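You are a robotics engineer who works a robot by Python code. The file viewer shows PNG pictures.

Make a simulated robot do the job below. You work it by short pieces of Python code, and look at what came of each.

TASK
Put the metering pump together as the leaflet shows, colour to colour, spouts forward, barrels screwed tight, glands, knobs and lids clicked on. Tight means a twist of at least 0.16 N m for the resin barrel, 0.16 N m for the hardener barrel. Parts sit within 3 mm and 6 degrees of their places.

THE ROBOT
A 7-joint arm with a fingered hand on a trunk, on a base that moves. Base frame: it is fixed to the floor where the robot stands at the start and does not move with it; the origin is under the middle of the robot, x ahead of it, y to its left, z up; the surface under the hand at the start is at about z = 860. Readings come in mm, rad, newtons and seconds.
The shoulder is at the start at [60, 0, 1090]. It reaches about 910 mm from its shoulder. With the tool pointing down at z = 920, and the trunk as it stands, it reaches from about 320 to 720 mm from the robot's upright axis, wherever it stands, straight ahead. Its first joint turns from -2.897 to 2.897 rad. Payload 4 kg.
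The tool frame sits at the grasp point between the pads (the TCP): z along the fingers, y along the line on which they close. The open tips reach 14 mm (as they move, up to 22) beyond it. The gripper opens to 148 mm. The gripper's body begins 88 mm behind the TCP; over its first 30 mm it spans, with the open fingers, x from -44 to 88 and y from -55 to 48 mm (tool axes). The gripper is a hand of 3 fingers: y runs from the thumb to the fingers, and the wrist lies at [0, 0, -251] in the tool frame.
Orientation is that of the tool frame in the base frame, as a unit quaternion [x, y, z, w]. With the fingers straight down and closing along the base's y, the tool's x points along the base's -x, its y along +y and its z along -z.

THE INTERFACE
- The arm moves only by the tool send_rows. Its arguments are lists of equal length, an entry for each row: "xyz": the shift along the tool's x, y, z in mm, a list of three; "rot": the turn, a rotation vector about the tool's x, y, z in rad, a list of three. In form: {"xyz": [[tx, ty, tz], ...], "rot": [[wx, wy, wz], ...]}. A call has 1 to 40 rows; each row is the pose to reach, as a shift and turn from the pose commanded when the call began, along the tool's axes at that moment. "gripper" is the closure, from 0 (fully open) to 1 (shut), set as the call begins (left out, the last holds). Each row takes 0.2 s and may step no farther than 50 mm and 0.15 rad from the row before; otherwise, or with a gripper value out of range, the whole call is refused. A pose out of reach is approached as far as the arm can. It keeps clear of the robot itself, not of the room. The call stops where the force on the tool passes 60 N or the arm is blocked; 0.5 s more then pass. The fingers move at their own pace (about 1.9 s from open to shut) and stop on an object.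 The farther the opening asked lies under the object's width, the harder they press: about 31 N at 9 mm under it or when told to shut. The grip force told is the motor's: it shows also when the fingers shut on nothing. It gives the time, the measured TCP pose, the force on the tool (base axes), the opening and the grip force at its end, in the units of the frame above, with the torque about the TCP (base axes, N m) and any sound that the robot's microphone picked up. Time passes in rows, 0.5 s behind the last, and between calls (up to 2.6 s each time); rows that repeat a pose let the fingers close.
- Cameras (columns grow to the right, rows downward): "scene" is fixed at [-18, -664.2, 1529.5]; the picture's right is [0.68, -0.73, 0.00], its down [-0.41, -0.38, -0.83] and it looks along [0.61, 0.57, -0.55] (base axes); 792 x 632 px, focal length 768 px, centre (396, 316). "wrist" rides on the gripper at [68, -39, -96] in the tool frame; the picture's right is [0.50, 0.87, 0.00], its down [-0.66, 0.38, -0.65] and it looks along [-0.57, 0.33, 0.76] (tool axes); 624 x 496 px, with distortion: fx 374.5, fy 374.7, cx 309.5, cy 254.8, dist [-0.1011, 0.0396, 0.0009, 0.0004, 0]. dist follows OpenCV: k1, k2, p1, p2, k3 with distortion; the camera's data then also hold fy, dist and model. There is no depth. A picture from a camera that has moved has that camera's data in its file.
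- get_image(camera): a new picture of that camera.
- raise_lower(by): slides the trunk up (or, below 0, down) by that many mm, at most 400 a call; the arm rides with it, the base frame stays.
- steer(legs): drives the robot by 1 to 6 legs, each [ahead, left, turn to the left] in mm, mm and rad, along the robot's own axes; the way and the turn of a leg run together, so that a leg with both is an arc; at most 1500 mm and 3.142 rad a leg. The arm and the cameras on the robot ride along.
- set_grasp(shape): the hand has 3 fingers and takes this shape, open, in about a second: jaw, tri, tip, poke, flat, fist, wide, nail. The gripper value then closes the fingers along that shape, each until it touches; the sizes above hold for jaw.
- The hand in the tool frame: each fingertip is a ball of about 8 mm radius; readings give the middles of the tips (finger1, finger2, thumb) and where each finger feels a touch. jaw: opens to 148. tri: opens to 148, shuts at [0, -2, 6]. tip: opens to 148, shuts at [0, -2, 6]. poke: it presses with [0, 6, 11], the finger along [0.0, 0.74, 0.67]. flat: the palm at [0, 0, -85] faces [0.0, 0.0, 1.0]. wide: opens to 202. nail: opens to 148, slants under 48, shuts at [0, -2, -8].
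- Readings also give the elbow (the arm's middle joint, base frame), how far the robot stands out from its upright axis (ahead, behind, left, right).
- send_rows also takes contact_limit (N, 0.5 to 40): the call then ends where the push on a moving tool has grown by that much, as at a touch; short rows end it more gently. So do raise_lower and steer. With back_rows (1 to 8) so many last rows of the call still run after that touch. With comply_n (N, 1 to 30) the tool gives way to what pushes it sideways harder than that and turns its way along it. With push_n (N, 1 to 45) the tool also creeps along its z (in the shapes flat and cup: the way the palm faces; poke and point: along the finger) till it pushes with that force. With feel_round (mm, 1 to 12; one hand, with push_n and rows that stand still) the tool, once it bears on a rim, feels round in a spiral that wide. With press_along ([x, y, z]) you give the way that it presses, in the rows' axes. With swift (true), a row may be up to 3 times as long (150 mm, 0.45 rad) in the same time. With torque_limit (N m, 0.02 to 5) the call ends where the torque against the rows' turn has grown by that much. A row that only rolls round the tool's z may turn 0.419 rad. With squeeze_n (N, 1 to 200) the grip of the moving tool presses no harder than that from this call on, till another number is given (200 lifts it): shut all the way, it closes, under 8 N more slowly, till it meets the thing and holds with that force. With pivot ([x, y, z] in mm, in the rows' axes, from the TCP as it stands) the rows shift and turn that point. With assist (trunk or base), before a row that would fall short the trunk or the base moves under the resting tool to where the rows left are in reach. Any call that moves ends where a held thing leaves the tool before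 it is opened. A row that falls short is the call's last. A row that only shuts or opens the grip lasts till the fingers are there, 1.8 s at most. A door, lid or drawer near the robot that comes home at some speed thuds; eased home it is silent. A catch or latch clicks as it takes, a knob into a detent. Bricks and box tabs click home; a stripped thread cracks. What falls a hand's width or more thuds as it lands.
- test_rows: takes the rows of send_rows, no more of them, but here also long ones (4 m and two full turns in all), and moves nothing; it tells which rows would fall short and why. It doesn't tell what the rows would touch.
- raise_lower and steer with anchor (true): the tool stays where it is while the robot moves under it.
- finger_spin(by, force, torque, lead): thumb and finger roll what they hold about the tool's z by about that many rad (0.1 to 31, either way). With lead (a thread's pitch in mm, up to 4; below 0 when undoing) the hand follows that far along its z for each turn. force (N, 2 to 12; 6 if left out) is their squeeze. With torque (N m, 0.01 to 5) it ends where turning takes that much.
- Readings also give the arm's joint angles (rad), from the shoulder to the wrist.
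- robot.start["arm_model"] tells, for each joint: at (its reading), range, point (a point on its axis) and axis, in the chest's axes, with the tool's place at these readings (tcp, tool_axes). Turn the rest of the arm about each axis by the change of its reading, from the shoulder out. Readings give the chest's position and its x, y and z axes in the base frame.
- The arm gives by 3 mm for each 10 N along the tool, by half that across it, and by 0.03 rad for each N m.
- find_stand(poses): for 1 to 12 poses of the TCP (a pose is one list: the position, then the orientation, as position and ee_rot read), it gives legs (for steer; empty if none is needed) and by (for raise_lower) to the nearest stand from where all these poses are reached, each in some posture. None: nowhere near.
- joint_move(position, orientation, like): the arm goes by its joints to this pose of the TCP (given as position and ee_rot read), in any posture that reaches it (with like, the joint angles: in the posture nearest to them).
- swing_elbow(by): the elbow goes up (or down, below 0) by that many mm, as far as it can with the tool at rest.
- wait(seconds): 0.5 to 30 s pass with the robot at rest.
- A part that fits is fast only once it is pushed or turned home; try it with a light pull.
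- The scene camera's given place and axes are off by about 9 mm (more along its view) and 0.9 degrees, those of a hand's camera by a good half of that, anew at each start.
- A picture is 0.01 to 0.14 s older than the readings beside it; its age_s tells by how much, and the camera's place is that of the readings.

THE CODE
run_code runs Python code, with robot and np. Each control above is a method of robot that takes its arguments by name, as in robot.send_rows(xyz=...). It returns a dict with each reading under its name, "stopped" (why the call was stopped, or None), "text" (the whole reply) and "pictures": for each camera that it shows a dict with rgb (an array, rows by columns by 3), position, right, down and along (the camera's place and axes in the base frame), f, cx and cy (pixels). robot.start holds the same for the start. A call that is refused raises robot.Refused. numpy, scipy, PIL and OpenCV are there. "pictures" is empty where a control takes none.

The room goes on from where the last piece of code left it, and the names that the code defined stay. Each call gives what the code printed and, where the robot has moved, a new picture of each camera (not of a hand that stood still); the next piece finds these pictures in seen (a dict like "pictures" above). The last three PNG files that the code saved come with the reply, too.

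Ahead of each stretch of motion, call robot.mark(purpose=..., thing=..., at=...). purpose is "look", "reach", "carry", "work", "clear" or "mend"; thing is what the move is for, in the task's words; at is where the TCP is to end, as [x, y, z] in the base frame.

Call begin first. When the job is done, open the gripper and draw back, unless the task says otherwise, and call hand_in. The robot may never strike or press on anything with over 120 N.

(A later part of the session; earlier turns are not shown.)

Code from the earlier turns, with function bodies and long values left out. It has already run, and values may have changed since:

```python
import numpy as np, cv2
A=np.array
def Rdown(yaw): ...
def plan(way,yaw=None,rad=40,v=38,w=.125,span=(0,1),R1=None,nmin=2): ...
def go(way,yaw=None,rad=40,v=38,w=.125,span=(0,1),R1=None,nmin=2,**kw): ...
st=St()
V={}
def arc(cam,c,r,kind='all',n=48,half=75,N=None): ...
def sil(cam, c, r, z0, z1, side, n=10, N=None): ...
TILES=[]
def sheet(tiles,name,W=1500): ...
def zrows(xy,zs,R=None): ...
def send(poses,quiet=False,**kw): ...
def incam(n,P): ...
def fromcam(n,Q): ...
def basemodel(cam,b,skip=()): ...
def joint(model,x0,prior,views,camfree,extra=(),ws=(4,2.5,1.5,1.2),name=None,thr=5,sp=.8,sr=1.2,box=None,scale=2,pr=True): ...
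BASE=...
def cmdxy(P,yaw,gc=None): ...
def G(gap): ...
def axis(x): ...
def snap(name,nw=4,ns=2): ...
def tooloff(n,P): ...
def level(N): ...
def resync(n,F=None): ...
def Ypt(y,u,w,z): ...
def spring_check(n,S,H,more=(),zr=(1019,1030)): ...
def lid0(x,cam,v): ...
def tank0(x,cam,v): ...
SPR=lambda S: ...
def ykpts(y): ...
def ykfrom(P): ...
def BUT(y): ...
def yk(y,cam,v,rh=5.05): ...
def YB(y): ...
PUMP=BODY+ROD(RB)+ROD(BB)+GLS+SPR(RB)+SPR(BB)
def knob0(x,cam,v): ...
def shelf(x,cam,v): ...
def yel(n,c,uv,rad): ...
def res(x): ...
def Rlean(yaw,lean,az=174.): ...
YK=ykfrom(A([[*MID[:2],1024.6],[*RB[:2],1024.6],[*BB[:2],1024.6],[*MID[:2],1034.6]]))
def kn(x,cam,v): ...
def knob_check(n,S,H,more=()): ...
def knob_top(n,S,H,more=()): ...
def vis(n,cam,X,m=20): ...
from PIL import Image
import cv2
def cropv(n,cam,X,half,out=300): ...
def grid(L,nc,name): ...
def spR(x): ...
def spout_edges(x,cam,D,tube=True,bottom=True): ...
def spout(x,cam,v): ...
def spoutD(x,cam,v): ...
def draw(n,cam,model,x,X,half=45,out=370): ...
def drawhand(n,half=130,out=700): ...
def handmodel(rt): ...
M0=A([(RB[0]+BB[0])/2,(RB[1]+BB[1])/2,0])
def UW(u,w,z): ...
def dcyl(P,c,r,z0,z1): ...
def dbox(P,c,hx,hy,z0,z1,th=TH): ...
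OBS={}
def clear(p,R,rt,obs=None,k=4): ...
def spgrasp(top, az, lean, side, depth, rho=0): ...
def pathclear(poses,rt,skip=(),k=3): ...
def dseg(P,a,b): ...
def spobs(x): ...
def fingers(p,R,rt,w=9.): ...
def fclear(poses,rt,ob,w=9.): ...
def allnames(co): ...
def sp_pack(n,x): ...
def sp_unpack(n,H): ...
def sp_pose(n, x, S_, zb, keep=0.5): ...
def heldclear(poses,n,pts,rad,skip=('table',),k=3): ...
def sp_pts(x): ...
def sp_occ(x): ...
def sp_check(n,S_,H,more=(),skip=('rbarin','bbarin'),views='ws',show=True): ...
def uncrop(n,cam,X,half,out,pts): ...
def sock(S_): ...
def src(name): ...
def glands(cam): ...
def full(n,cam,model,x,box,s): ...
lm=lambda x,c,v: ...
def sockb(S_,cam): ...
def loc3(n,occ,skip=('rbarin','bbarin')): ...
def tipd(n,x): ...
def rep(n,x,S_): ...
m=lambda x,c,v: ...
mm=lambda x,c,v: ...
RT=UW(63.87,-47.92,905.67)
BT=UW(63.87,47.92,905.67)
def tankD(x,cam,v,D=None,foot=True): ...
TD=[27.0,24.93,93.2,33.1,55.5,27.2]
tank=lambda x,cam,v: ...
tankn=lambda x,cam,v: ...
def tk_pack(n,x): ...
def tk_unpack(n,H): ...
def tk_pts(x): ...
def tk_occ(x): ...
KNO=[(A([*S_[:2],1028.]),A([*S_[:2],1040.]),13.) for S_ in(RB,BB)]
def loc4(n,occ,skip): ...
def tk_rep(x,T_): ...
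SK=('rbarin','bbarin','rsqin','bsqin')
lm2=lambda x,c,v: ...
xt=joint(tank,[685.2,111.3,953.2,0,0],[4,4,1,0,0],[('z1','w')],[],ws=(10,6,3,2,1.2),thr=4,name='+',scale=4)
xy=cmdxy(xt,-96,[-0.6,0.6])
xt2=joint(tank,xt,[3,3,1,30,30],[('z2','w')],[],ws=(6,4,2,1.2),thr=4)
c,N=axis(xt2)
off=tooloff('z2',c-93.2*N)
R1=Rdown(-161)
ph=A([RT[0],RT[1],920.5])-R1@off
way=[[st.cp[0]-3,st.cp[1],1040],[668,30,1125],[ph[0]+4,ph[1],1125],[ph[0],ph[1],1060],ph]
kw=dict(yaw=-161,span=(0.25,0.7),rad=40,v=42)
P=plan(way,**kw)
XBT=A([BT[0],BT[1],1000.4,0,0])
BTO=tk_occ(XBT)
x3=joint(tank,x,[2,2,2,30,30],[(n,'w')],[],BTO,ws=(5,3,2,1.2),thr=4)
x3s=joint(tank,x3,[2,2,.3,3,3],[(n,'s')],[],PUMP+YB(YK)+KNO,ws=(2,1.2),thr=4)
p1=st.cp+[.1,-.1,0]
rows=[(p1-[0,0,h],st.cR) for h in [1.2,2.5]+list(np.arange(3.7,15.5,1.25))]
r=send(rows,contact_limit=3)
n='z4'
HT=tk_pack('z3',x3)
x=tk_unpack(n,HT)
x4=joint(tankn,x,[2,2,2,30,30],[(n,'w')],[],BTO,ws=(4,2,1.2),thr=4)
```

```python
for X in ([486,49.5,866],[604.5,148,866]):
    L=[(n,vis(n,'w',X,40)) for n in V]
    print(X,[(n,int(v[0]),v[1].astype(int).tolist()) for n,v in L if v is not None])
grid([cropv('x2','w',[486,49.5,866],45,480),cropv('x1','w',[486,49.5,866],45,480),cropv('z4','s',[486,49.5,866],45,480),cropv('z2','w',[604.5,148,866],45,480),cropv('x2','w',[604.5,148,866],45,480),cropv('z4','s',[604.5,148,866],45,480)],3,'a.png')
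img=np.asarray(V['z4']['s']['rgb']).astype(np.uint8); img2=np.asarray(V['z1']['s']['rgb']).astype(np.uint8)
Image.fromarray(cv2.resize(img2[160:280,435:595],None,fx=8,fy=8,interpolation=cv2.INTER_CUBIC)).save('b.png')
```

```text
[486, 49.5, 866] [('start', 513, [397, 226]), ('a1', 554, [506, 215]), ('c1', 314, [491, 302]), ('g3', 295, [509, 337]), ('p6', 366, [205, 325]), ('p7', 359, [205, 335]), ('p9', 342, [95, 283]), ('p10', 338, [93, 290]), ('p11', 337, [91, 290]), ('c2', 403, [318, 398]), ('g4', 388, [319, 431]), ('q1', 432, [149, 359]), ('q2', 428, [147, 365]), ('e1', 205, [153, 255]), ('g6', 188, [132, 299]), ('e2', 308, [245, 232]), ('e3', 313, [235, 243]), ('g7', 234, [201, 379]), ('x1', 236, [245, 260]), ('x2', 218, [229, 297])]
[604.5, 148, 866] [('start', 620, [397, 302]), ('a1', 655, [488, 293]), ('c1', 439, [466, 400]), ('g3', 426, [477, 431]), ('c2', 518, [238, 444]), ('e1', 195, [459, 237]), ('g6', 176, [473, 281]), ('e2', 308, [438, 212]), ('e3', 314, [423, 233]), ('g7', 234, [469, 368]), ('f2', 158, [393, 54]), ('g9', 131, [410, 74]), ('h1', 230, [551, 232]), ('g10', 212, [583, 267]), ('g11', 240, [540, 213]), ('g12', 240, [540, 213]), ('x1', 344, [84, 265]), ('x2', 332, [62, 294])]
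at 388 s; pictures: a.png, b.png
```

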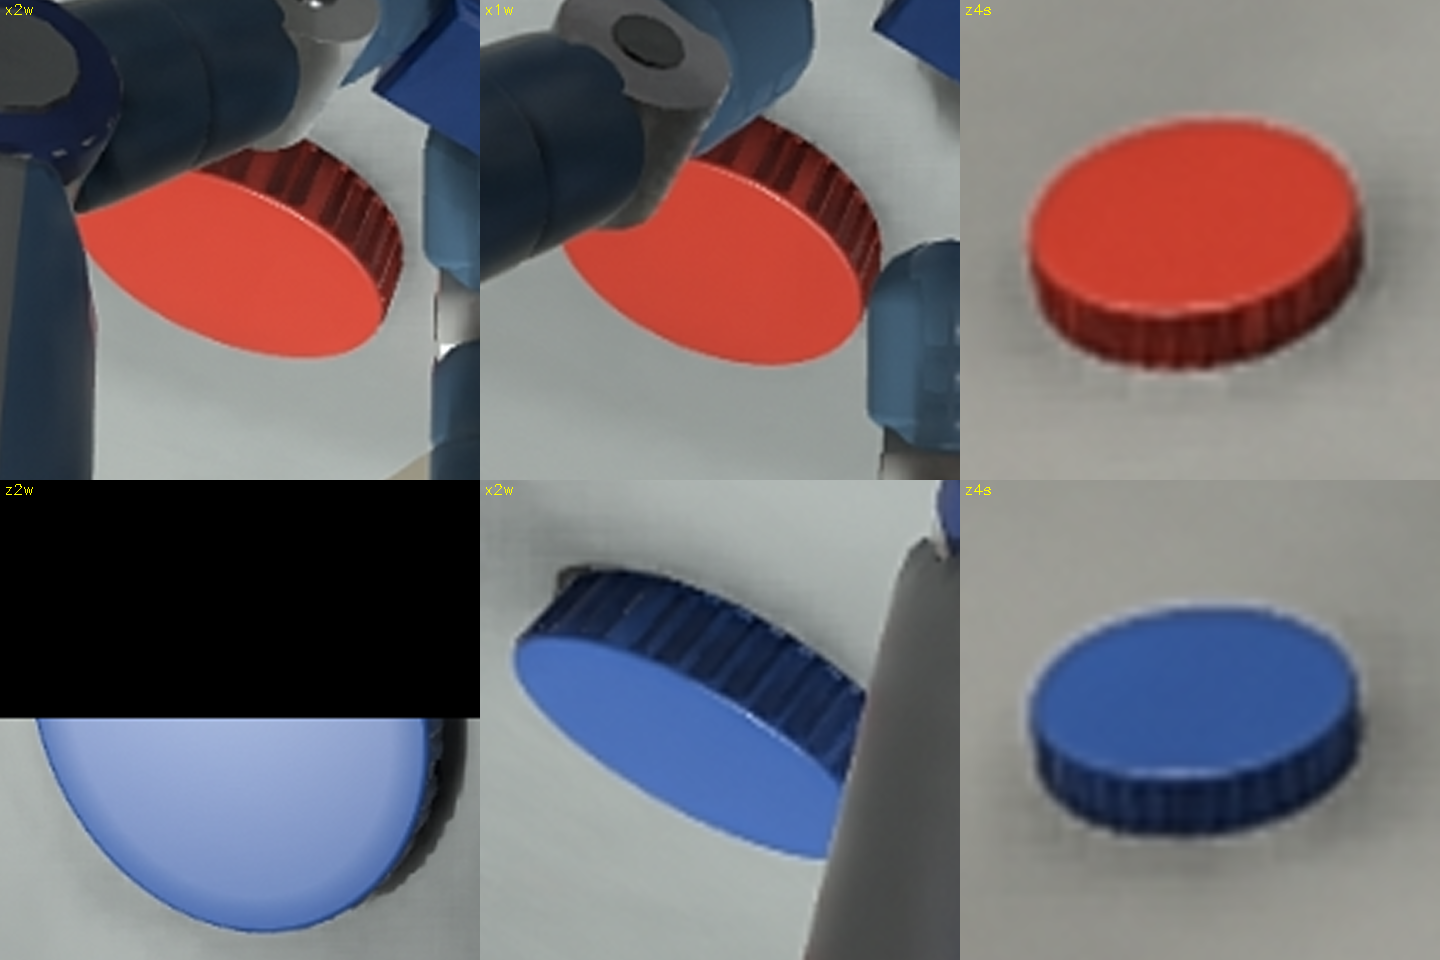

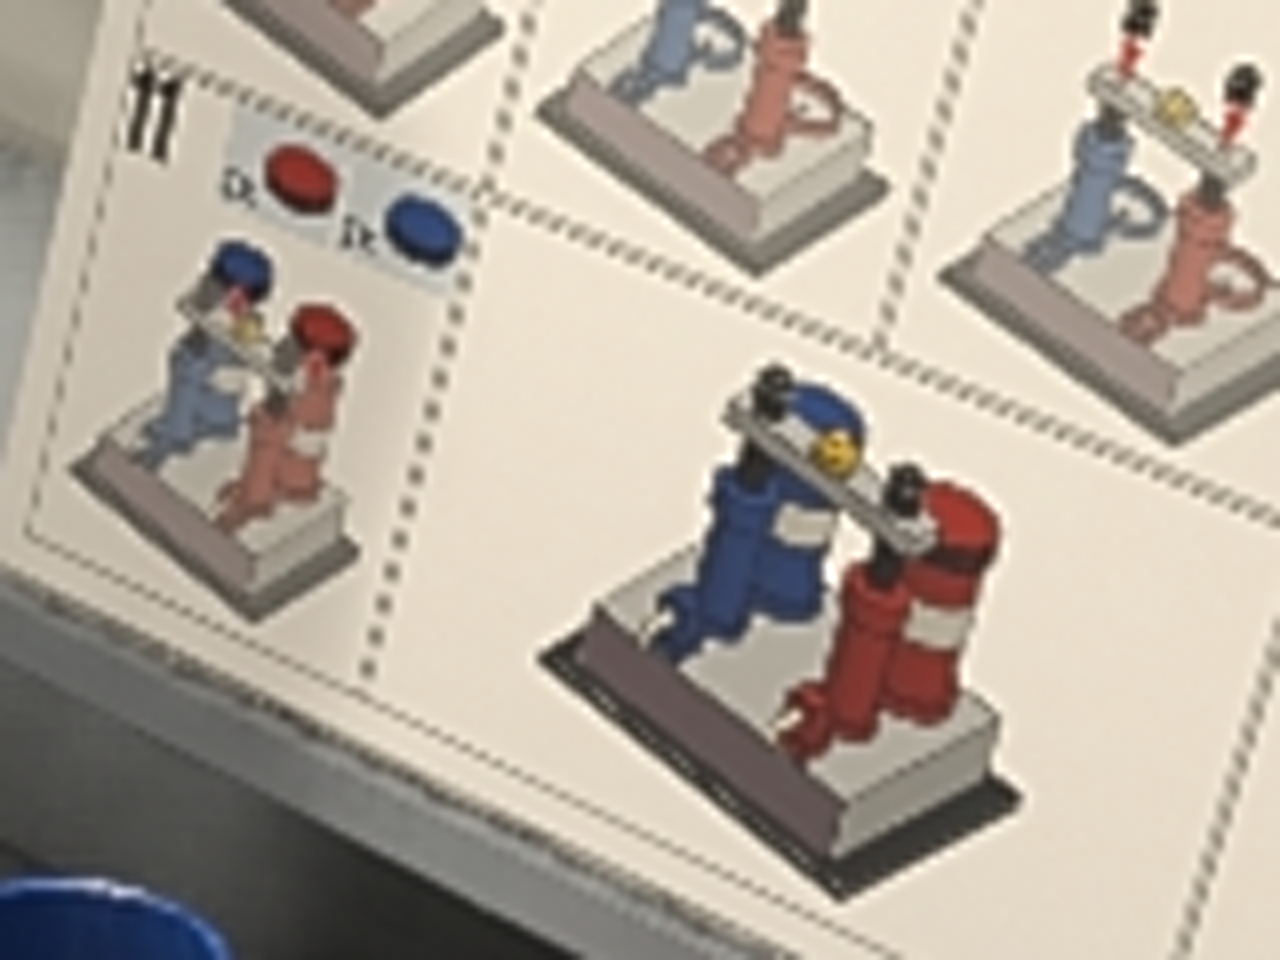

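```python
def lidD(x,cam,v,D=None):
    r_,rb,H=x[5:] if D is None else D
    c,N=axis(x[:5]); return [arc(cam,c,r_,'far',n=96,half=88,N=N),arc(cam,c,r_,'near',n=72,half=80,N=N),arc(cam,c-N*H,rb,'near',n=72,half=70,N=N)]
TILES.clear()
for X,vs in(([486,49.5,871],[('x2','w'),('x1','w'),('z4','s'),('e2','w'),('c1','w')]),([604.5,148,871.3],[('x2','w'),('g6','w'),('f2','w'),('z4','s'),('z1','w')])):
    for v in vs:
        try: xl=joint(lidD,[*X,0,0,30,30,12.5],[4,4,.3,0,0,1,1,3],[v],[],ws=(8,5,3,2,1.2),thr=4,name='+',scale=3)
        except Exception as e: print(v,e)
sheet(TILES,'a.png')
resync('z4')
OBS['rtank']=lambda P:dcyl(P,RT,27,905,1000.5)
pre=A([486,49.5,905.])
way=[[st.cp[0],st.cp[1],1090],[570,-70,1090],[486,49.5,980],pre]
kw=dict(yaw=-161,rad=45)
P=plan(way,**kw); print(len(P),pathclear(P,39.5,k=6))
print([np.round(p,0).tolist() for p,_ in P])
print(go(way+[[486,49.5,873]],test=True,**kw)['text'][:100])
```

```text
joint [486.24  53.11 871.05  30.09  30.15  13.32] sd [0.26 0.58 0.29 0.23 0.39 0.31] med 0.11 in 0.96 n 49
joint [486.02  52.54 871.02  29.82  29.9   13.27] sd [0.12 0.45 0.3  0.11 0.25 0.29] med 0.09 in 0.98 n 66
joint [485.74  49.41 870.99  29.53  29.57  12.62] sd [0.25 0.35 0.3  0.08 0.35 0.38] med 0.06 in 0.99 n 120
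joint [486.13  50.99 871.01  29.33  32.05  12.63] sd [0.12 0.24 0.3  0.07 0.3  0.73] med 0.07 in 0.96 n 68
joint [485.65  49.19 871.    30.    30.01  12.8 ] sd [1.8  2.4  0.3  1.   0.97 2.28] med 0.09 in 1.00 n 5
joint [605.26 153.24 871.42  30.49  30.56  13.45] sd [0.47 0.86 0.29 0.26 0.47 0.24] med 0.08 in 0.98 n 58
joint [601.83 149.58 871.25  29.37  29.6   10.92] sd [0.41 0.51 0.3  0.48 0.57 0.87] med 0.24 in 0.76 n 21
joint [605.54 149.6  871.3   29.76  30.24   8.05] sd [0.1  0.05 0.3  0.07 0.09 0.94] med 0.16 in 0.90 n 68
joint [604.5  148.07 871.3   29.58  29.75  12.51] sd [0.31 0.4  0.3  0.09 0.4  0.39] med 0.07 in 0.97 n 120
joint [605.14 146.35 871.28  29.2   28.97   5.48] sd [0.09 0.13 0.3  0.1  0.13 1.48] med 0.15 in 0.88 n 51
resync by [ 0.18 -0.38  0.08]
17 [(3.0, 'rtank', 'f20', 0), (9.1, 'shelf', 'f10', 0), (13.2, 'btank', 'th0', 0), (13.3, 'yoke', 'th1', 0), (14.2, 'leaflet', 'f10', 0), (26.0, 'rgland', 'f20', 0)]
[[643.0, -242.0, 1001.0], [643.0, -242.0, 1020.0], [643.0, -242.0, 1050.0], [637.0, -228.0, 1082.0], [623.0, -196.0, 1090.0], [609.0, -162.0, 1090.0], [595.0, -128.0, 1090.0], [580.0, -95.0, 1089.0], [564.0, -63.0, 1079.0], [547.0, -37.0, 1060.0], [530.0, -13.0, 1038.0], [513.0, 11.0, 1016.0], [497.0, 33.0, 992.0], [488.0, 47.0, 960.0], [486.0, 50.0, 929.0], [486.0, 50.0, 911.0], [486.0, 50.0, 905.0]]
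every row is in reach
fingertips at the last pose, as now bent (base frame): [[519.0, 44.0, 868.0], [467.0, 27.0, 868.0], [477.0, 79.0, 868.0]]
every row is in reach
fingertips at the last pose, as now bent (base frame): [[519.0, 44.0, 868.0],
at 388 s; pictures: scene, wrist, a.png
```

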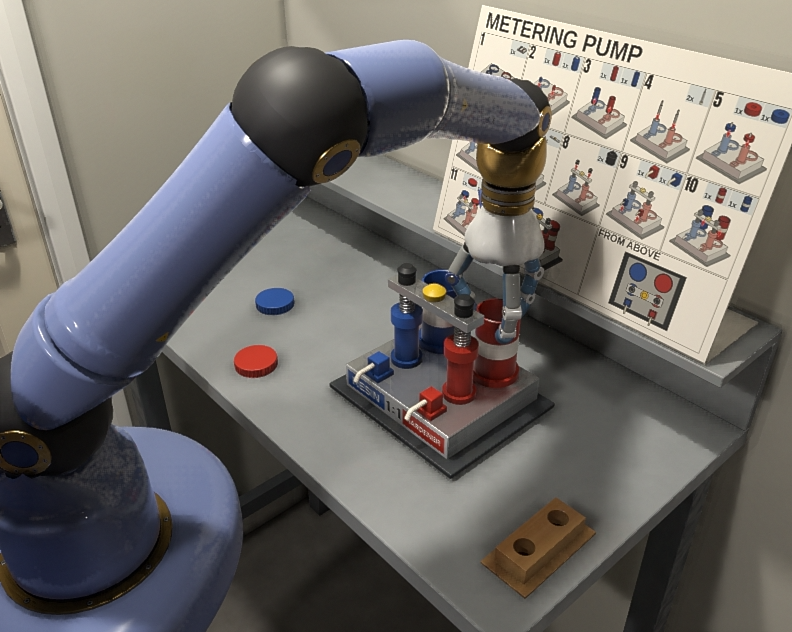

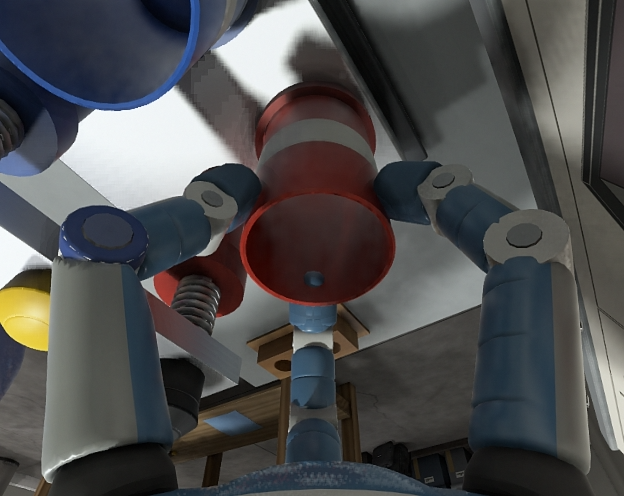

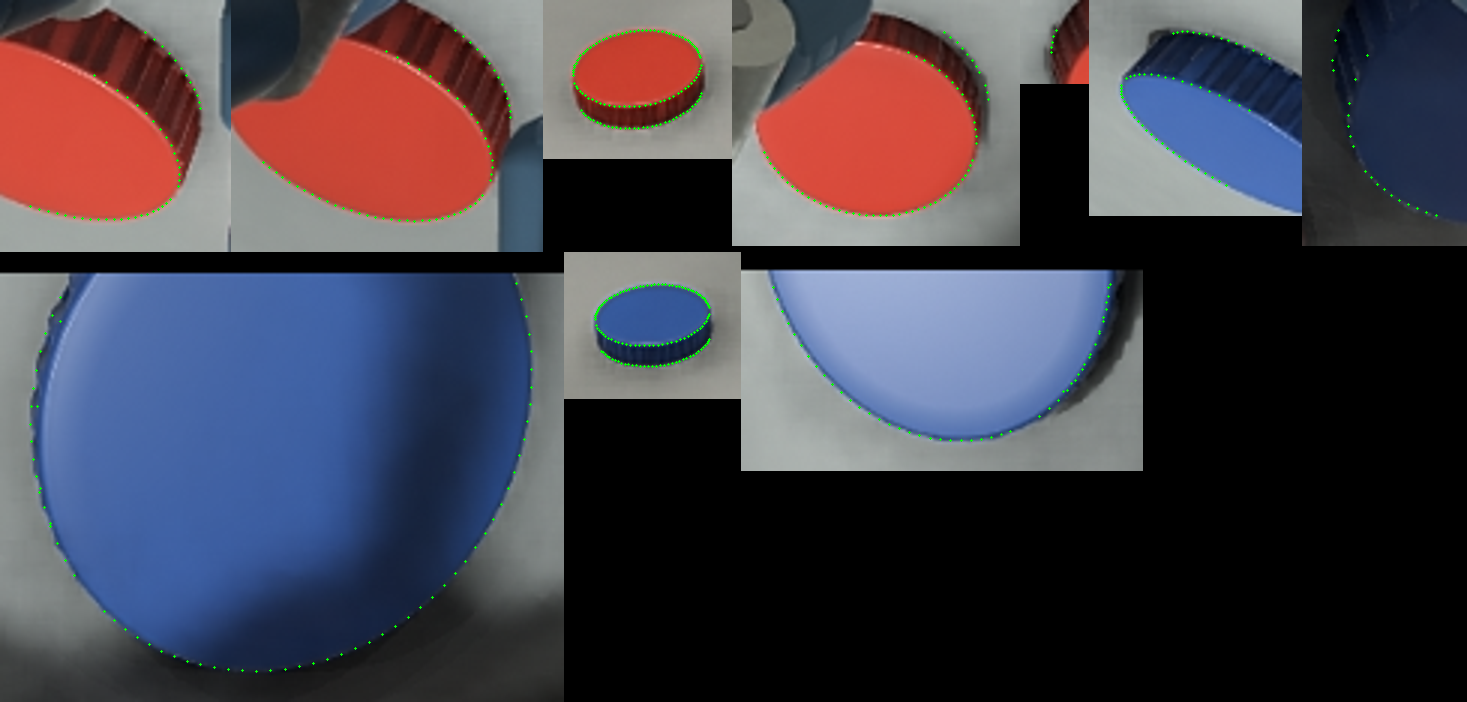

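```python
robot.mark(purpose='clear',thing='red tank',at=[float(st.cp[0]),float(st.cp[1]),1090.])
r=send([(st.cp,st.cR)],gripper=G(69))
robot.mark(purpose='reach',thing='red lid',at=[486,49.5,875.])
r=go(way,**kw)
snap('l1'); TILES.clear()
xl=joint(lidD,[486,49.5,871.3,0,0,29.6,29.7,13],[4,4,1,0,0,.15,.3,.5],[('l1','w')],[],ws=(10,6,3,2,1.2),thr=4,name='+',scale=4)
sheet(TILES,'a.png'); print(V['l1']['tips'])
```

```text
t 389.2 p [ 643.7 -240.9  995.1] yaw -160.9 tilt [-2.6  3.6] p-cmd [ 0.59  1.32 -0.28] F [0.0, 0.5, 0.3] T [0.01, -0.03, -0.02] gap 68.1 gf 0.1  
   > mean force: [-0.19, -0.26, 0.54]
   > joints allow a turn about the tool's z of: [1.92, -4.712]
t 393.1 p [487.6  50.  904.5] yaw -160.8 tilt [-0.3  2. ] p-cmd [ 1.6  0.5 -0.5] F [0.4, -0.5, -0.3] T [0.04, 0.0, 0.0] gap 68.2 gf 0.1  
   > joints allow a turn about the tool's z of: [2.269, -5.76]
joint [484.95  48.56 871.04  29.43  30.2   13.33] sd [0.21 0.26 0.53 0.11 0.13 0.27] med 0.22 in 0.79 n 110
[[ 36.2  20.8   5.6]
 [-37.   21.    5.3]
 [  0.4 -41.4   5.9]]
at 393 s; pictures: scene, wrist, a.png
```

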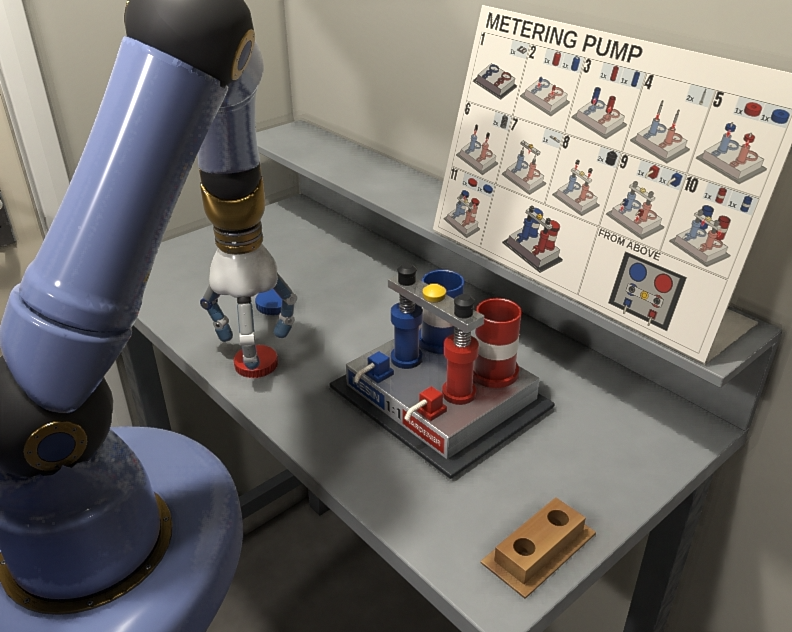

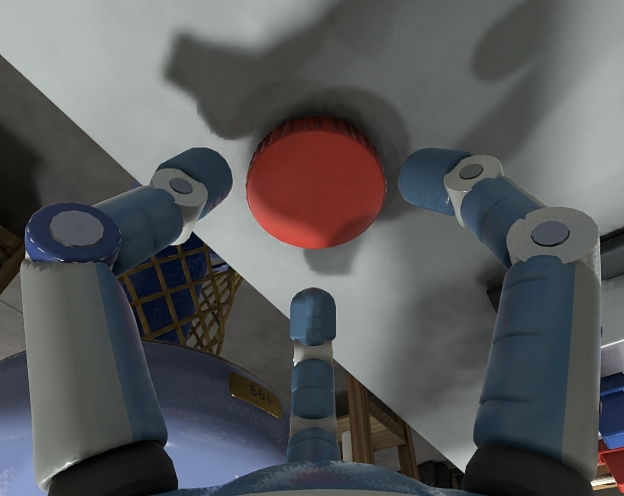

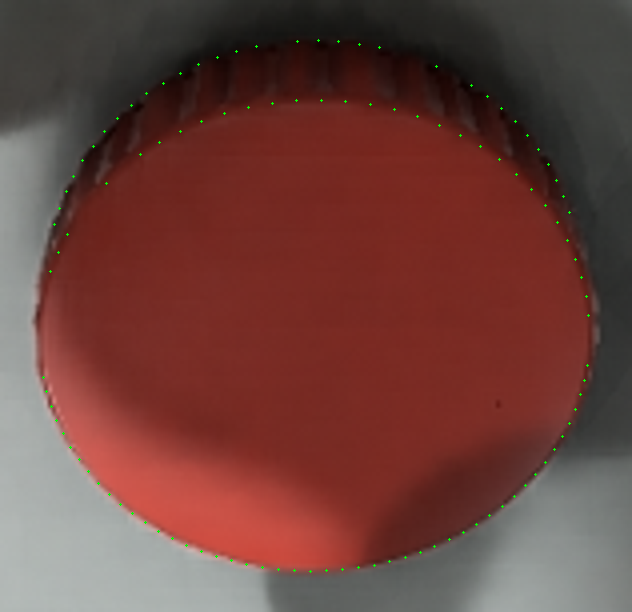

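```python
xy=cmdxy(xl,-161,[-0.5,0.4]); print(xy)
robot.mark(purpose='reach',thing='red lid',at=[float(xy[0]),float(xy[1]),874.5])
r=send(zrows(xy,[898,891,885,880.5,878,876.6,875.6,874.8,874.0,873.2,872.4]),contact_limit=2.5); print(r['stopped'])
snap('l2')
xl2=joint(lidD,[*xl[:3],0,0,29.5,30.1,13.2],[4,4,2,0,0,0,0,0],[('l2','w')],[],ws=(6,3,2,1.2),thr=4); print(tooloff('l2',xl2[:3]),st.cp,V['l2']['tips'])
```

```text
[485.3  49.1]
t 395.7 p [485.9  50.4 874.5] yaw -160.8 tilt [0. 0.] p-cmd [0. 0. 0.] F [-0.9, -0.1, 1.0] T [0.0, -0.07, -0.02] gap 68.3 gf 0.0 STOP: stopped in row 10: the force on the tool changed by as much as was asked; the commanded pose now lies on the row's line, as far along as the tool got
   > touch: [[37.1, 21.2, 14.9], -, -]
   > joints allow a turn about the tool's z of: [2.269, -5.76]
   > stopped in row 10: the force on the tool changed by as much as was asked; the commanded pose now lies on the row's line, as far along as the tool got
stopped in row 10: the force on the tool changed by as much as was asked; the commanded pose now lies on the row's line, as far along as the tool got
joint [485.39  48.97 869.76] sd [0.04 0.05 0.08] med 0.26 in 0.79 n 98
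[0.04 0.15 4.34] [485.3  49.1 874.5] [[ 36.2  20.8   5.6]
 [-37.   21.    5.3]
 [  0.4 -41.4   5.9]]
at 396 s; pictures: scene, wrist
```

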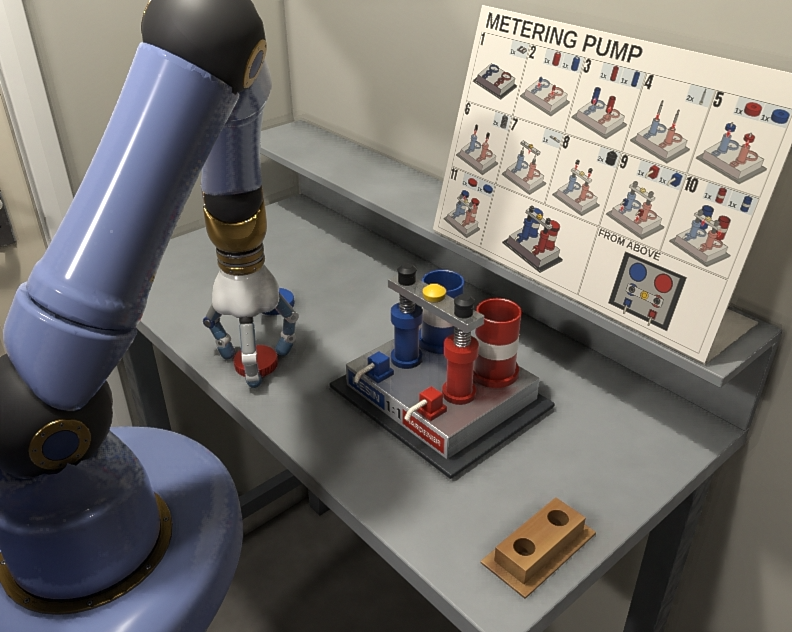

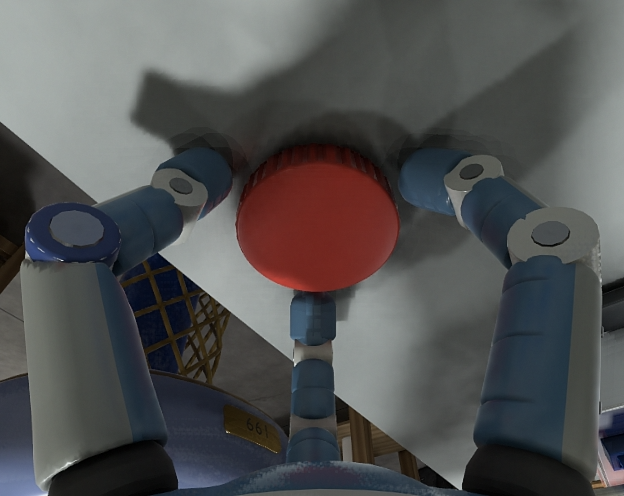

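```python
q=st.cp+[0,0,.1]
r=send([(q,st.cR)]*3,gripper=1,squeeze_n=14)
snap('l3'); TILES.clear()
xl3=joint(lidD,[*xl2[:3],0,0,29.4,30.1,13.2],[4,4,2,30,30,0,0,0],[('l3','w')],[],ws=(6,3,2,1.2),thr=4,name='+',scale=4); print(tooloff('l3',xl3[:3]),V['l3']['tips'])
TILES.append(Image.fromarray(cropv('l3','s',xl3[:3],55,600))); sheet(TILES,'a.png')
```

```text
t 397.0 p [485.9  50.4 874.2] yaw -160.8 tilt [0. 0.] p-cmd [ 0.6  1.3 -0.4] F [0.4, 1.2, -0.2] T [0.02, -0.03, 0.02] gap 53.8 gf 14.5  
   > mean force: [-0.02, 0.24, 0.7]
   > touch: [[27.1, 15.2, 4.6], [-24.4, 15.3, 4.6], [-0.1, -27.8, 4.5]]
   > joints allow a turn about the tool's z of: [2.269, -5.76]
joint [485.61  48.11 871.45  -5.48  -7.65] sd [0.09 0.1  0.18 3.07 2.68] med 0.19 in 0.77 n 78
[-0.03  1.04  2.75] [[ 31.1  17.4   5.8]
 [-30.2  17.    5.1]
 [  0.4 -32.5   5.4]]
at 397 s; pictures: scene, wrist, a.png
```

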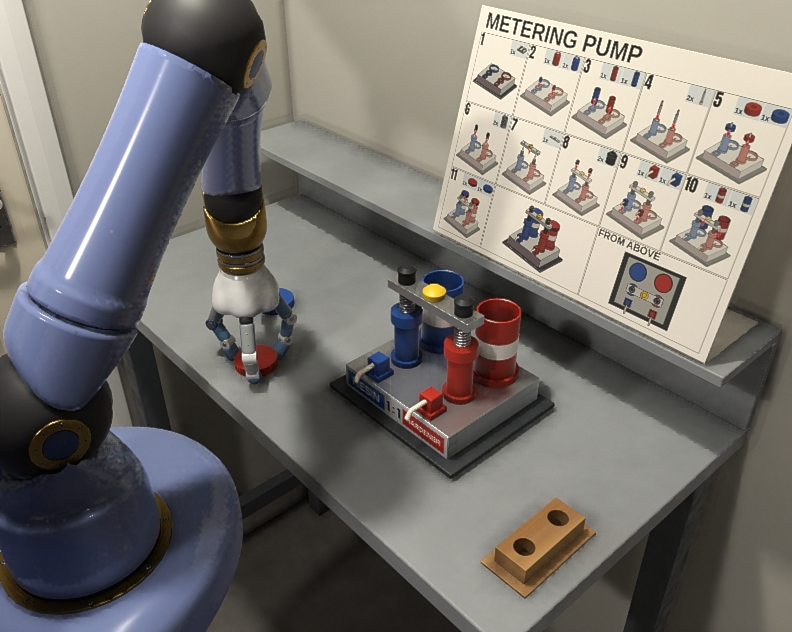

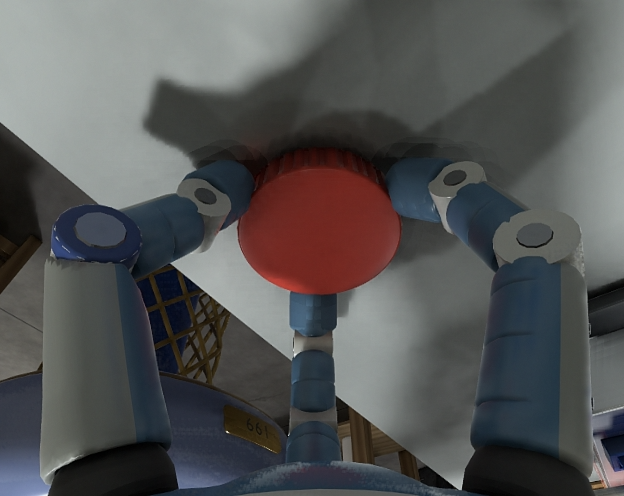

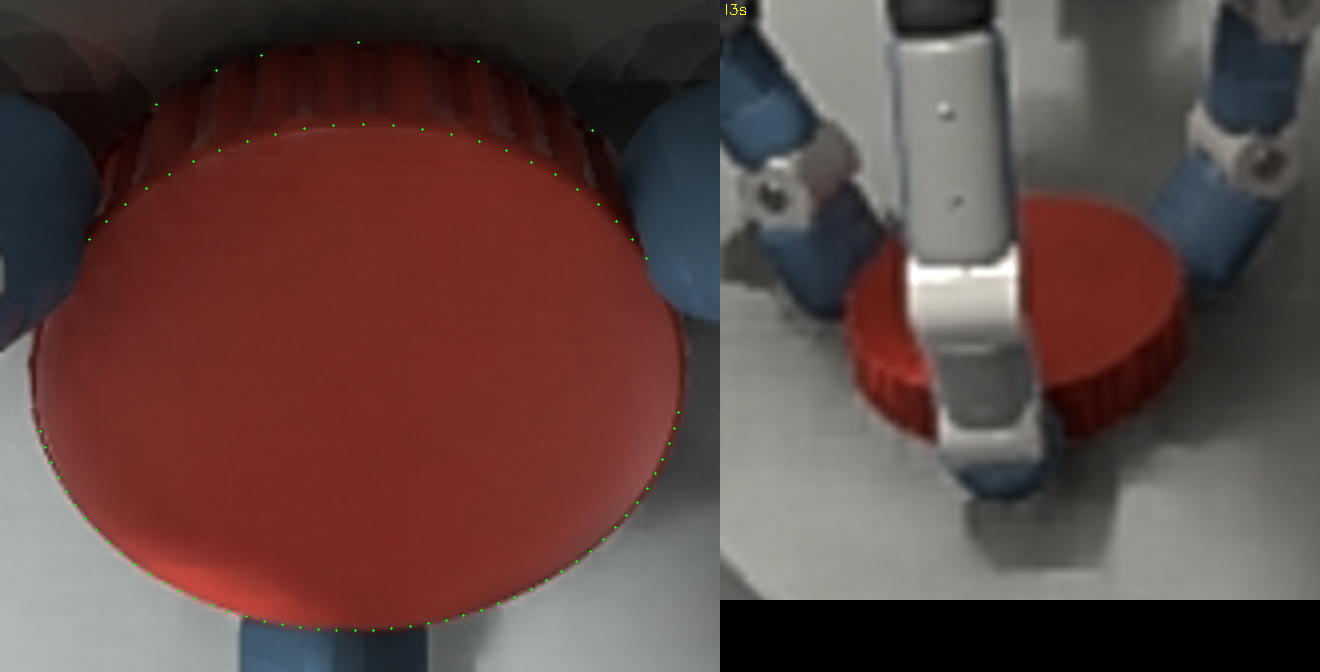

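```python
LD=[29.4,30.1,13.2]
lid=lambda x,cam,v:lidD(x,cam,v,LD)
def ld_pack(n,x):
    c,N=axis(x[:5]); return incam(n,[c,c-13.2*N])
def ld_unpack(n,H):
    P=fromcam(n,H); N=(P[0]-P[1])/13.2; return A([*P[0],N[0]*1e3,N[1]*1e3])
HL=ld_pack('l3',xl3)
robot.mark(purpose='carry',thing='red lid',at=[float(RT[0]),float(RT[1]),1006.])
r=send(zrows(st.cp[:2],[877,883,892,900,904]))
snap('l4'); TILES.clear()
x=ld_unpack('l4',HL); print(x)
xl4=joint(lid,x,[4,4,2,30,30],[('l4','w')],[],ws=(6,3,2,1.2),thr=4,name='+',scale=4); print(tooloff('l4',xl4[:3]),V['l4']['tips'])
TILES.append(Image.fromarray(cropv('l4','s',xl4[:3],55,600))); sheet(TILES,'a.png')
```

```text
t 398.4 p [486.3  50.6 904.6] yaw -160.8 tilt [0. 0.] p-cmd [1.  1.5 0.6] F [-0.2, 0.1, -0.8] T [0.02, 0.01, 0.0] gap 53.8 gf 14.1  
   > touch: [[26.2, 15.9, 4.7], [-25.0, 16.3, 5.1], [-1.2, -29.0, 4.9]]
   > joints allow a turn about the tool's z of: [2.269, -5.76]
[485.61  48.1  900.85  -6.87  -6.92]
joint [485.95  48.15 901.44 -11.27 -16.01] sd [0.06 0.07 0.12 2.48 2.34] med 0.16 in 0.89 n 92
[0.3  1.1  2.16] [[ 31.1  17.4   5.8]
 [-30.2  17.    5.1]
 [  0.4 -32.5   5.4]]
at 398 s; pictures: scene, wrist, a.png
```

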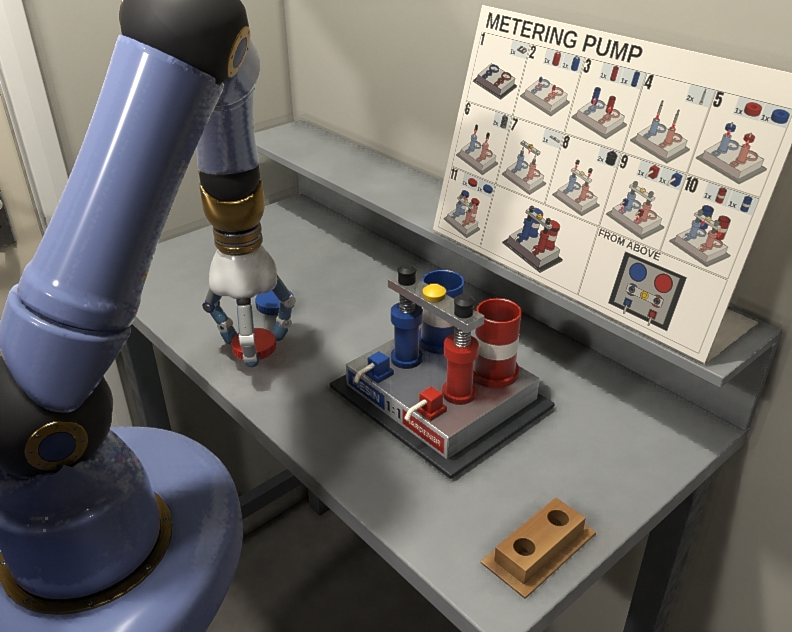

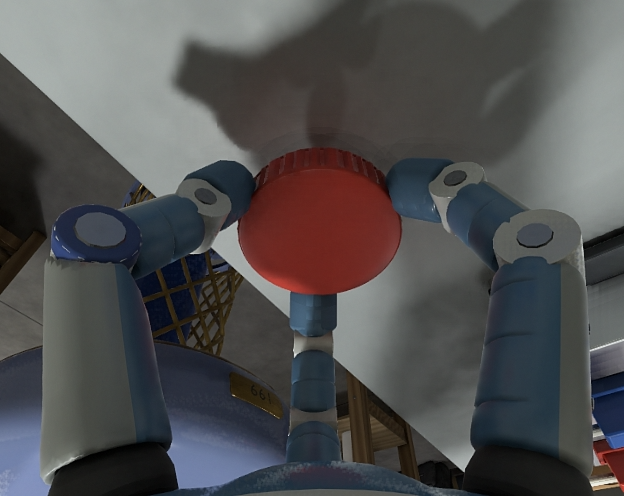

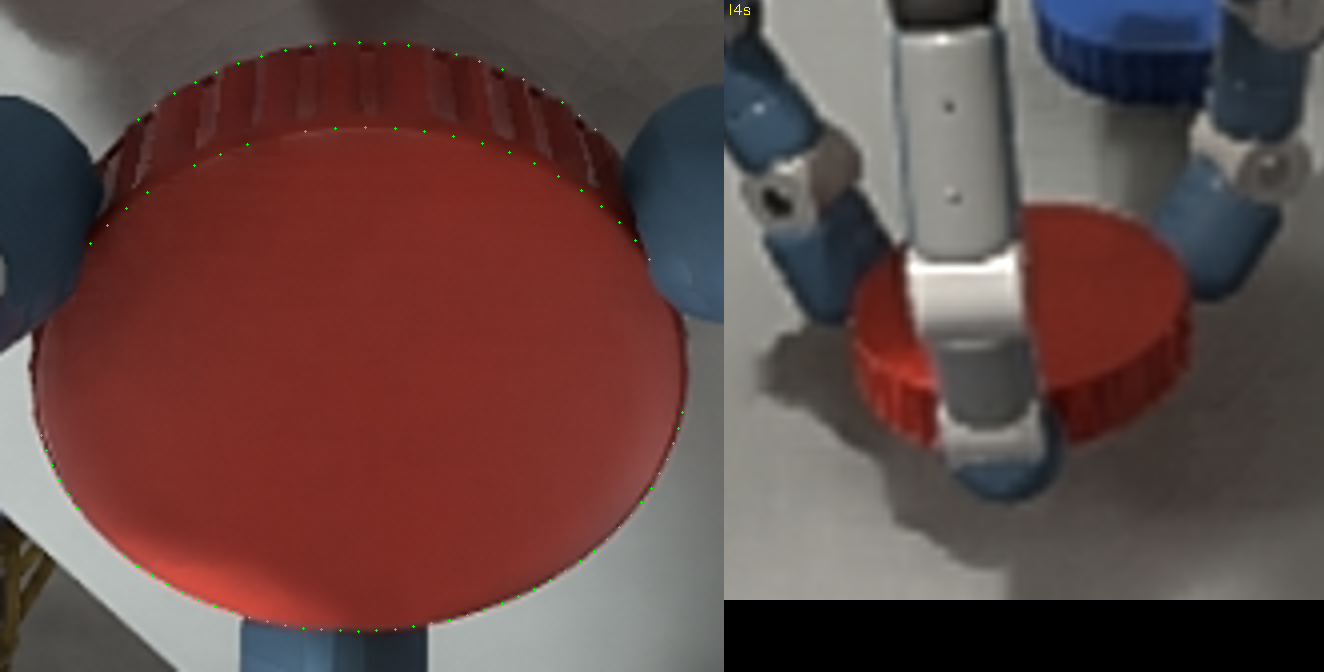

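```python
HL=ld_pack('l4',xl4)
c,N=axis(xl4); off=tooloff('l4',c-13.2*N); R1=level(N*[.5,.5,1])
ph=A([RT[0],RT[1],1012.5])-R1@off; print(off,ph)
way=[[st.cp[0],st.cp[1],990],[570,-70,1092],[ph[0],ph[1],1092],ph]
kw=dict(R1=R1,rad=45)
P=plan(way,**kw); pts=A([c-N*h+30*A([np.cos(a),np.sin(a),0]) for h in(0,13.2) for a in np.radians(np.arange(0,360,15))]+[c-N*13.2])
print(len(P),pathclear(P,35,k=5),heldclear(P,'l4',pts,0,k=4))
t=go(way,test=True,**kw)['text']
if 'every row is in reach' in t and pathclear(P,35)[0][0]>6:
    robot.mark(purpose='carry',thing='red lid',at=[float(ph[0]),float(ph[1]),1006.])
    r=go(way,**kw)
    snap('l5')
```

```text
[ 0.5   0.92 15.36] [ 641.92 -242.21 1027.86]
16 [(14.6, 'rtank', 'f10', 15), (15.8, 'yoke', 'th1', 15), (26.4, 'leaflet', 'f10', 15), (27.1, 'shelf', 'f10', 15), (28.7, 'rknob', 'f20', 14)] [(11.6, 'rtank', 15), (20.0, 'yoke', 15), (22.1, 'rknob', 13), (24.2, 'rspring', 15)]
every row is in reach
fingertips at the last pose, as now bent (base frame): [[678.0, -248.0, 1022.0], [620.0, -267.0, 1024.0], [632.0, -210.0, 1023.0]]
t 401.9 p [ 643.2 -242.4 1027.5] yaw -160.8 tilt [-8.9  4.6] p-cmd [ 1.28 -0.19 -0.36] F [0.2, -0.5, 0.3] T [0.02, 0.01, 0.01] gap 53.9 gf 13.9  
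   > touch: [[26.7, 15.6, 4.7], [-24.5, 16.3, 5.2], [1.2, -27.2, 4.5]]
   > joints allow a turn about the tool's z of: [1.92, -4.712]
at 402 s; pictures: scene, wrist
```

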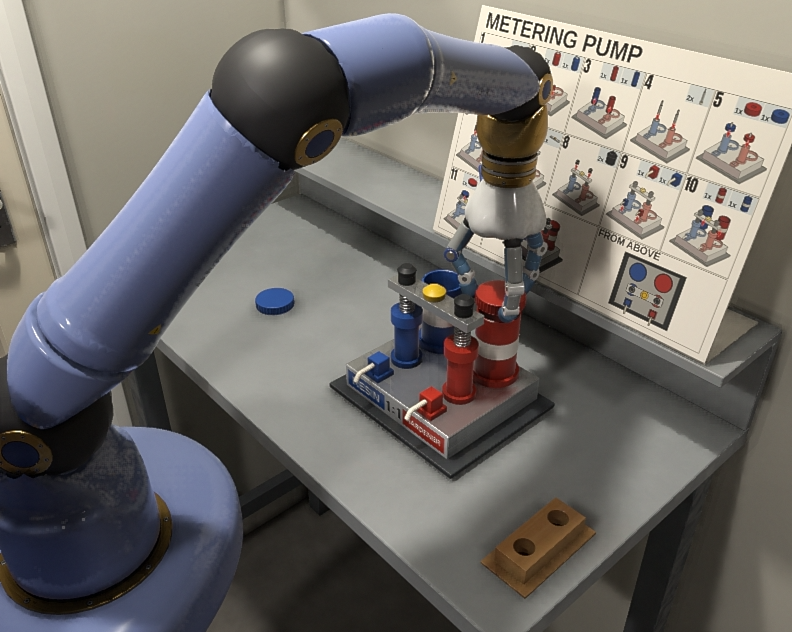

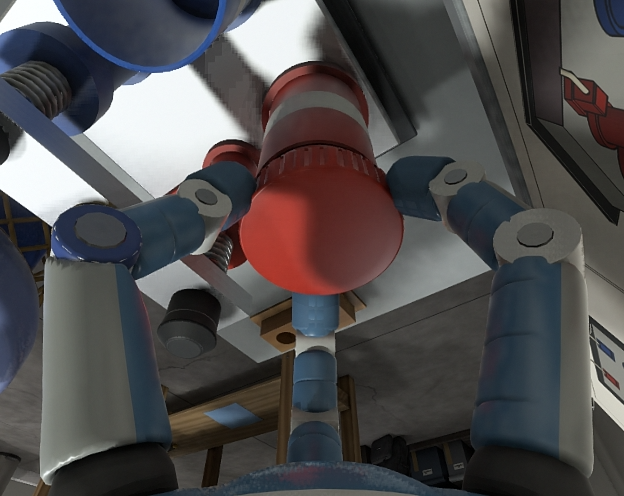

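```python
def ld_occ(x):
    c,N=axis(x); return [(c-N*6.6+q*A([np.cos(a),np.sin(a),0]),c-N*6.6+q*A([np.cos(a+.4),np.sin(a+.4),0]),8.) for q in(23.5,12) for a in np.arange(0,6.28,.39)]
def tankW(x,cam,v):
    ro,ri,H,b1,b2,rb=TD; c,N=axis(x[:5])
    L=[arc(cam,c,ri,'near',n=72,half=60,N=N),arc(cam,c-N*b1,rb,'near',n=60,half=62,N=N),arc(cam,c-N*b2,rb,'near',n=60,half=62,N=N)]
    for s in(1,-1): L+=[sil(cam,c,ro,c[2]-b1+3,c[2]-2,s,12,N),sil(cam,c,ro,c[2]-H+16,c[2]-b2-3,s,8,N)]
    return L
def ld_rep(x,T_,nm='lid'):
    c,N=axis(x); print(nm,'top',(c-[T_[0],T_[1],0]).round(2),'foot',(c-13.2*N-[T_[0],T_[1],0]).round(2),'tilt',x[3:5].round(1))
XRT=A([RT[0],RT[1],1000.4,0,0]); RTO=tk_occ(XRT); SK2=SK+('btankin','rtankin')
# the tanks as the scene camera saw them, alone
for T_,X0 in((RT,XRT),(BT,XBT)):
    xx=joint(tankn,X0,[1,1,.1,0,0],[('l1','s')],[],PUMP+YB(YK)+KNO+[(M0+[0,0,1026],M0+[0,0,1030],15)],ws=(2,1.2),thr=4); tk_rep(xx,T_)
n='l5'
x=ld_unpack(n,HL); loc4(n,ld_occ(x)+BTO+RTO,SK2); x=ld_unpack(n,HL); ld_rep(x,RT)
xl5=joint(lid,x,[2,2,2,30,30],[(n,'w')],[],ws=(4,3,2,1.2),thr=4); ld_rep(xl5,RT)
xk=joint(tankW,XRT,[1,1,.1,2,2],[(n,'w')],[],BTO,ws=(3,2,1.2),thr=4); tk_rep(xk,RT)
xl5s=joint(lid,xl5,[2,2,2,30,30],[(n,'w'),(n,'s')],[],YB(YK)+KNO,ws=(3,2,1.2),thr=4); ld_rep(xl5s,RT)
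mm=lambda x,c,v:lid(x,c,v)+tankW(xk,c,v)+basemodel(c,BASE,SK2)
grid([draw(n,'w',mm,xl5,RT+[0,0,95],52,750),draw(n,'s',mm,xl5,RT+[0,0,85],52,750)],2,'a.png')
```

```text
joint [ 643.95 -242.35 1000.45] sd [0.15 0.11 0.1 ] med 0.10 in 0.99 n 134
top [   1.34    0.69 1000.45] foot [  1.34   0.69 907.25] tilt [0. 0.]
joint [ 653.16 -146.92 1000.43] sd [0.18 0.15 0.1 ] med 0.13 in 0.99 n 74
top [   0.51    0.81 1000.43] foot [  0.51   0.81 907.23] tilt [0. 0.]
joint [] sd [] med 0.15 in 0.94 n 192
   l5 [0.08 0.24 0.58 0.45 1.58 0.03] tcp [ 642.21 -242.39 1027.62] cmd [ 641.92 -242.21 1027.86] read [ 643.2 -242.4 1027.5]
lid top [   0.24   -0.31 1025.47] foot [   0.31   -0.21 1012.27] tilt [-5.2 -7.6]
joint [ 643.24 -242.95 1025.02   12.86   27.46] sd [0.06 0.07 0.11 3.5  3.09] med 0.15 in 0.80 n 82
lid top [   0.63    0.09 1025.02] foot [   0.46   -0.27 1011.83] tilt [12.9 27.5]
joint [ 642.97 -242.74 1000.41   -0.35    0.89] sd [0.05 0.04 0.1  1.03 0.96] med 0.13 in 0.91 n 110
top [   0.36    0.3  1000.41] foot [  0.39   0.22 907.21] tilt [-0.3  0.9]
joint [ 643.5  -242.8  1025.47   13.13   15.65] sd [0.04 0.06 0.07 2.71 2.38] med 0.23 in 0.83 n 130
lid top [   0.89    0.25 1025.47] foot [   0.71    0.04 1012.27] tilt [13.1 15.7]
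at 402 s; pictures: a.png
```

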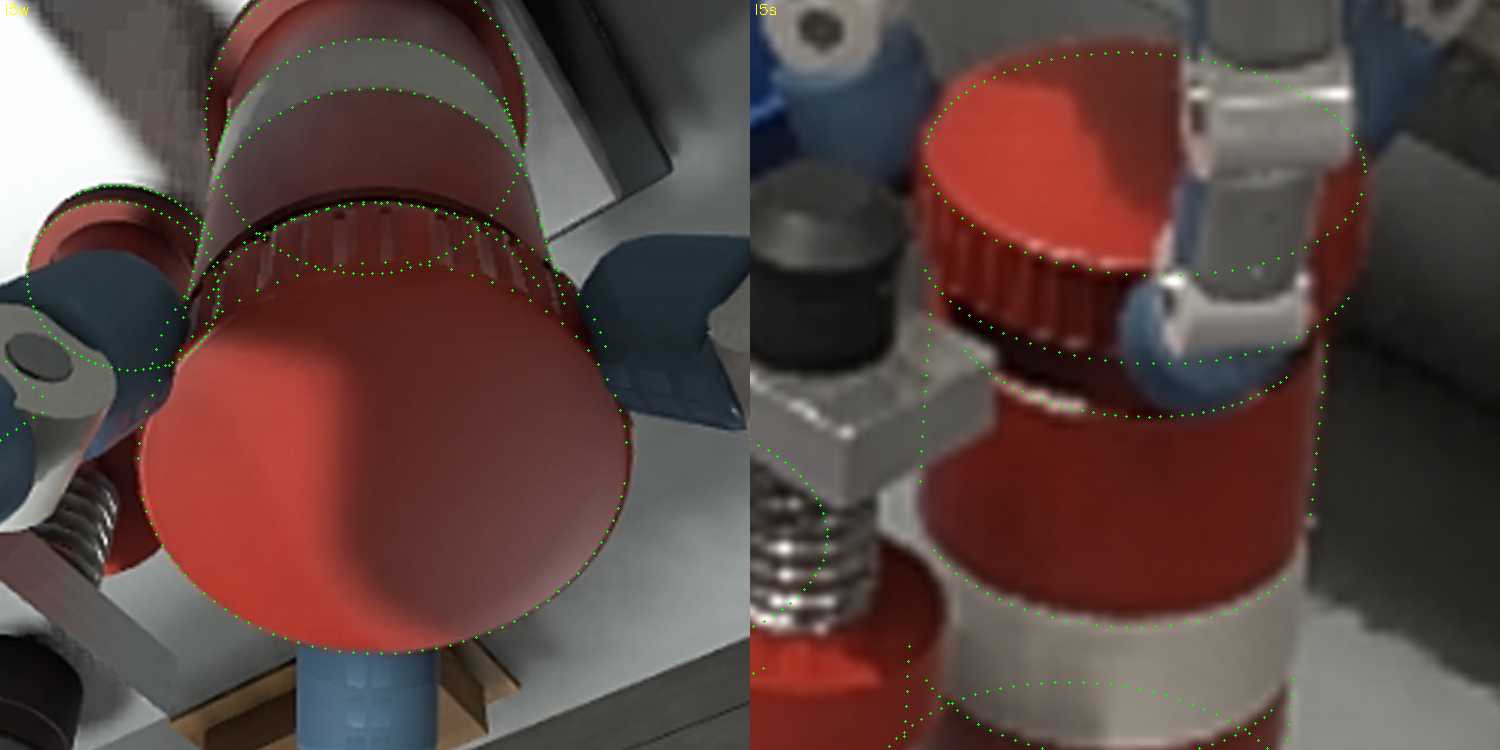

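```python
def lidO(x,cam,v):
    c,N=axis(x[:5]); return [arc(cam,c,29.4,'far',n=96,half=70,N=N)]+[arc(cam,c-N*1.0,30.0,(s*88,s*104),n=200,N=N) for s in(1,-1)]+[arc(cam,c-N*13.2,30.1,'near',n=72,half=70,N=N)]
ref=joint(lidO,xl4,[2,2,2,3,3],[('l4','w')],[],ws=(3,2,1.2),thr=4); print(ref-xl4)
x=ld_unpack(n,HL)
xa=joint(lidO,x,[2,2,1,5,5],[(n,'w')],[],ws=(4,3,2,1.2),thr=4); ld_rep(xa,RT); xa2=xa-(ref-xl4); ld_rep(xa2,RT)
xb2=joint(lid,xa,[2,2,.05,30,30],[(n,'s')],[],YB(YK)+KNO,ws=(3,2,1.2),thr=4); ld_rep(xb2,RT)
xk2=joint(tankW,XRT,[1,1,.05,2,2],[(n,'s')],[],PUMP+YB(YK)+KNO,ws=(3,2,1.2),thr=4); tk_rep(xk2,RT)
a=np.asarray(V['l4']['w']['rgb']).astype(np.uint8)[130:310,220:420]; b=np.asarray(V['l5']['w']['rgb']).astype(np.uint8)[130:310,220:420]
Image.fromarray(cv2.resize(np.hstack([a,b]),None,fx=3.7,fy=3.7,interpolation=cv2.INTER_CUBIC)).save('a.png')
```

```text
joint [485.79  48.06 901.22 -11.59 -13.03] sd [0.06 0.06 0.09 2.31 2.26] med 0.11 in 0.94 n 86
[-0.16 -0.09 -0.22 -0.31  2.97]
joint [ 643.48 -243.44 1025.55    4.94   -3.03] sd [0.06 0.07 0.11 3.29 3.14] med 0.21 in 0.80 n 83
lid top [   0.87   -0.39 1025.55] foot [   0.81   -0.35 1012.35] tilt [ 4.9 -3. ]
lid top [   1.03   -0.3  1025.77] foot [   0.96   -0.22 1012.57] tilt [ 5.3 -6. ]
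joint [ 643.82 -243.19 1025.55   -1.61    5.61] sd [ 0.27  0.24  0.05  8.96 10.91] med 0.16 in 0.90 n 50
lid top [   1.22   -0.15 1025.55] foot [   1.24   -0.22 1012.35] tilt [-1.6  5.6]
joint [ 643.97 -242.6  1000.41    1.26   -1.06] sd [0.12 0.11 0.05 1.8  1.77] med 0.12 in 0.95 n 97
top [   1.37    0.45 1000.41] foot [  1.25   0.54 907.21] tilt [ 1.3 -1.1]
at 402 s; pictures: a.png
```

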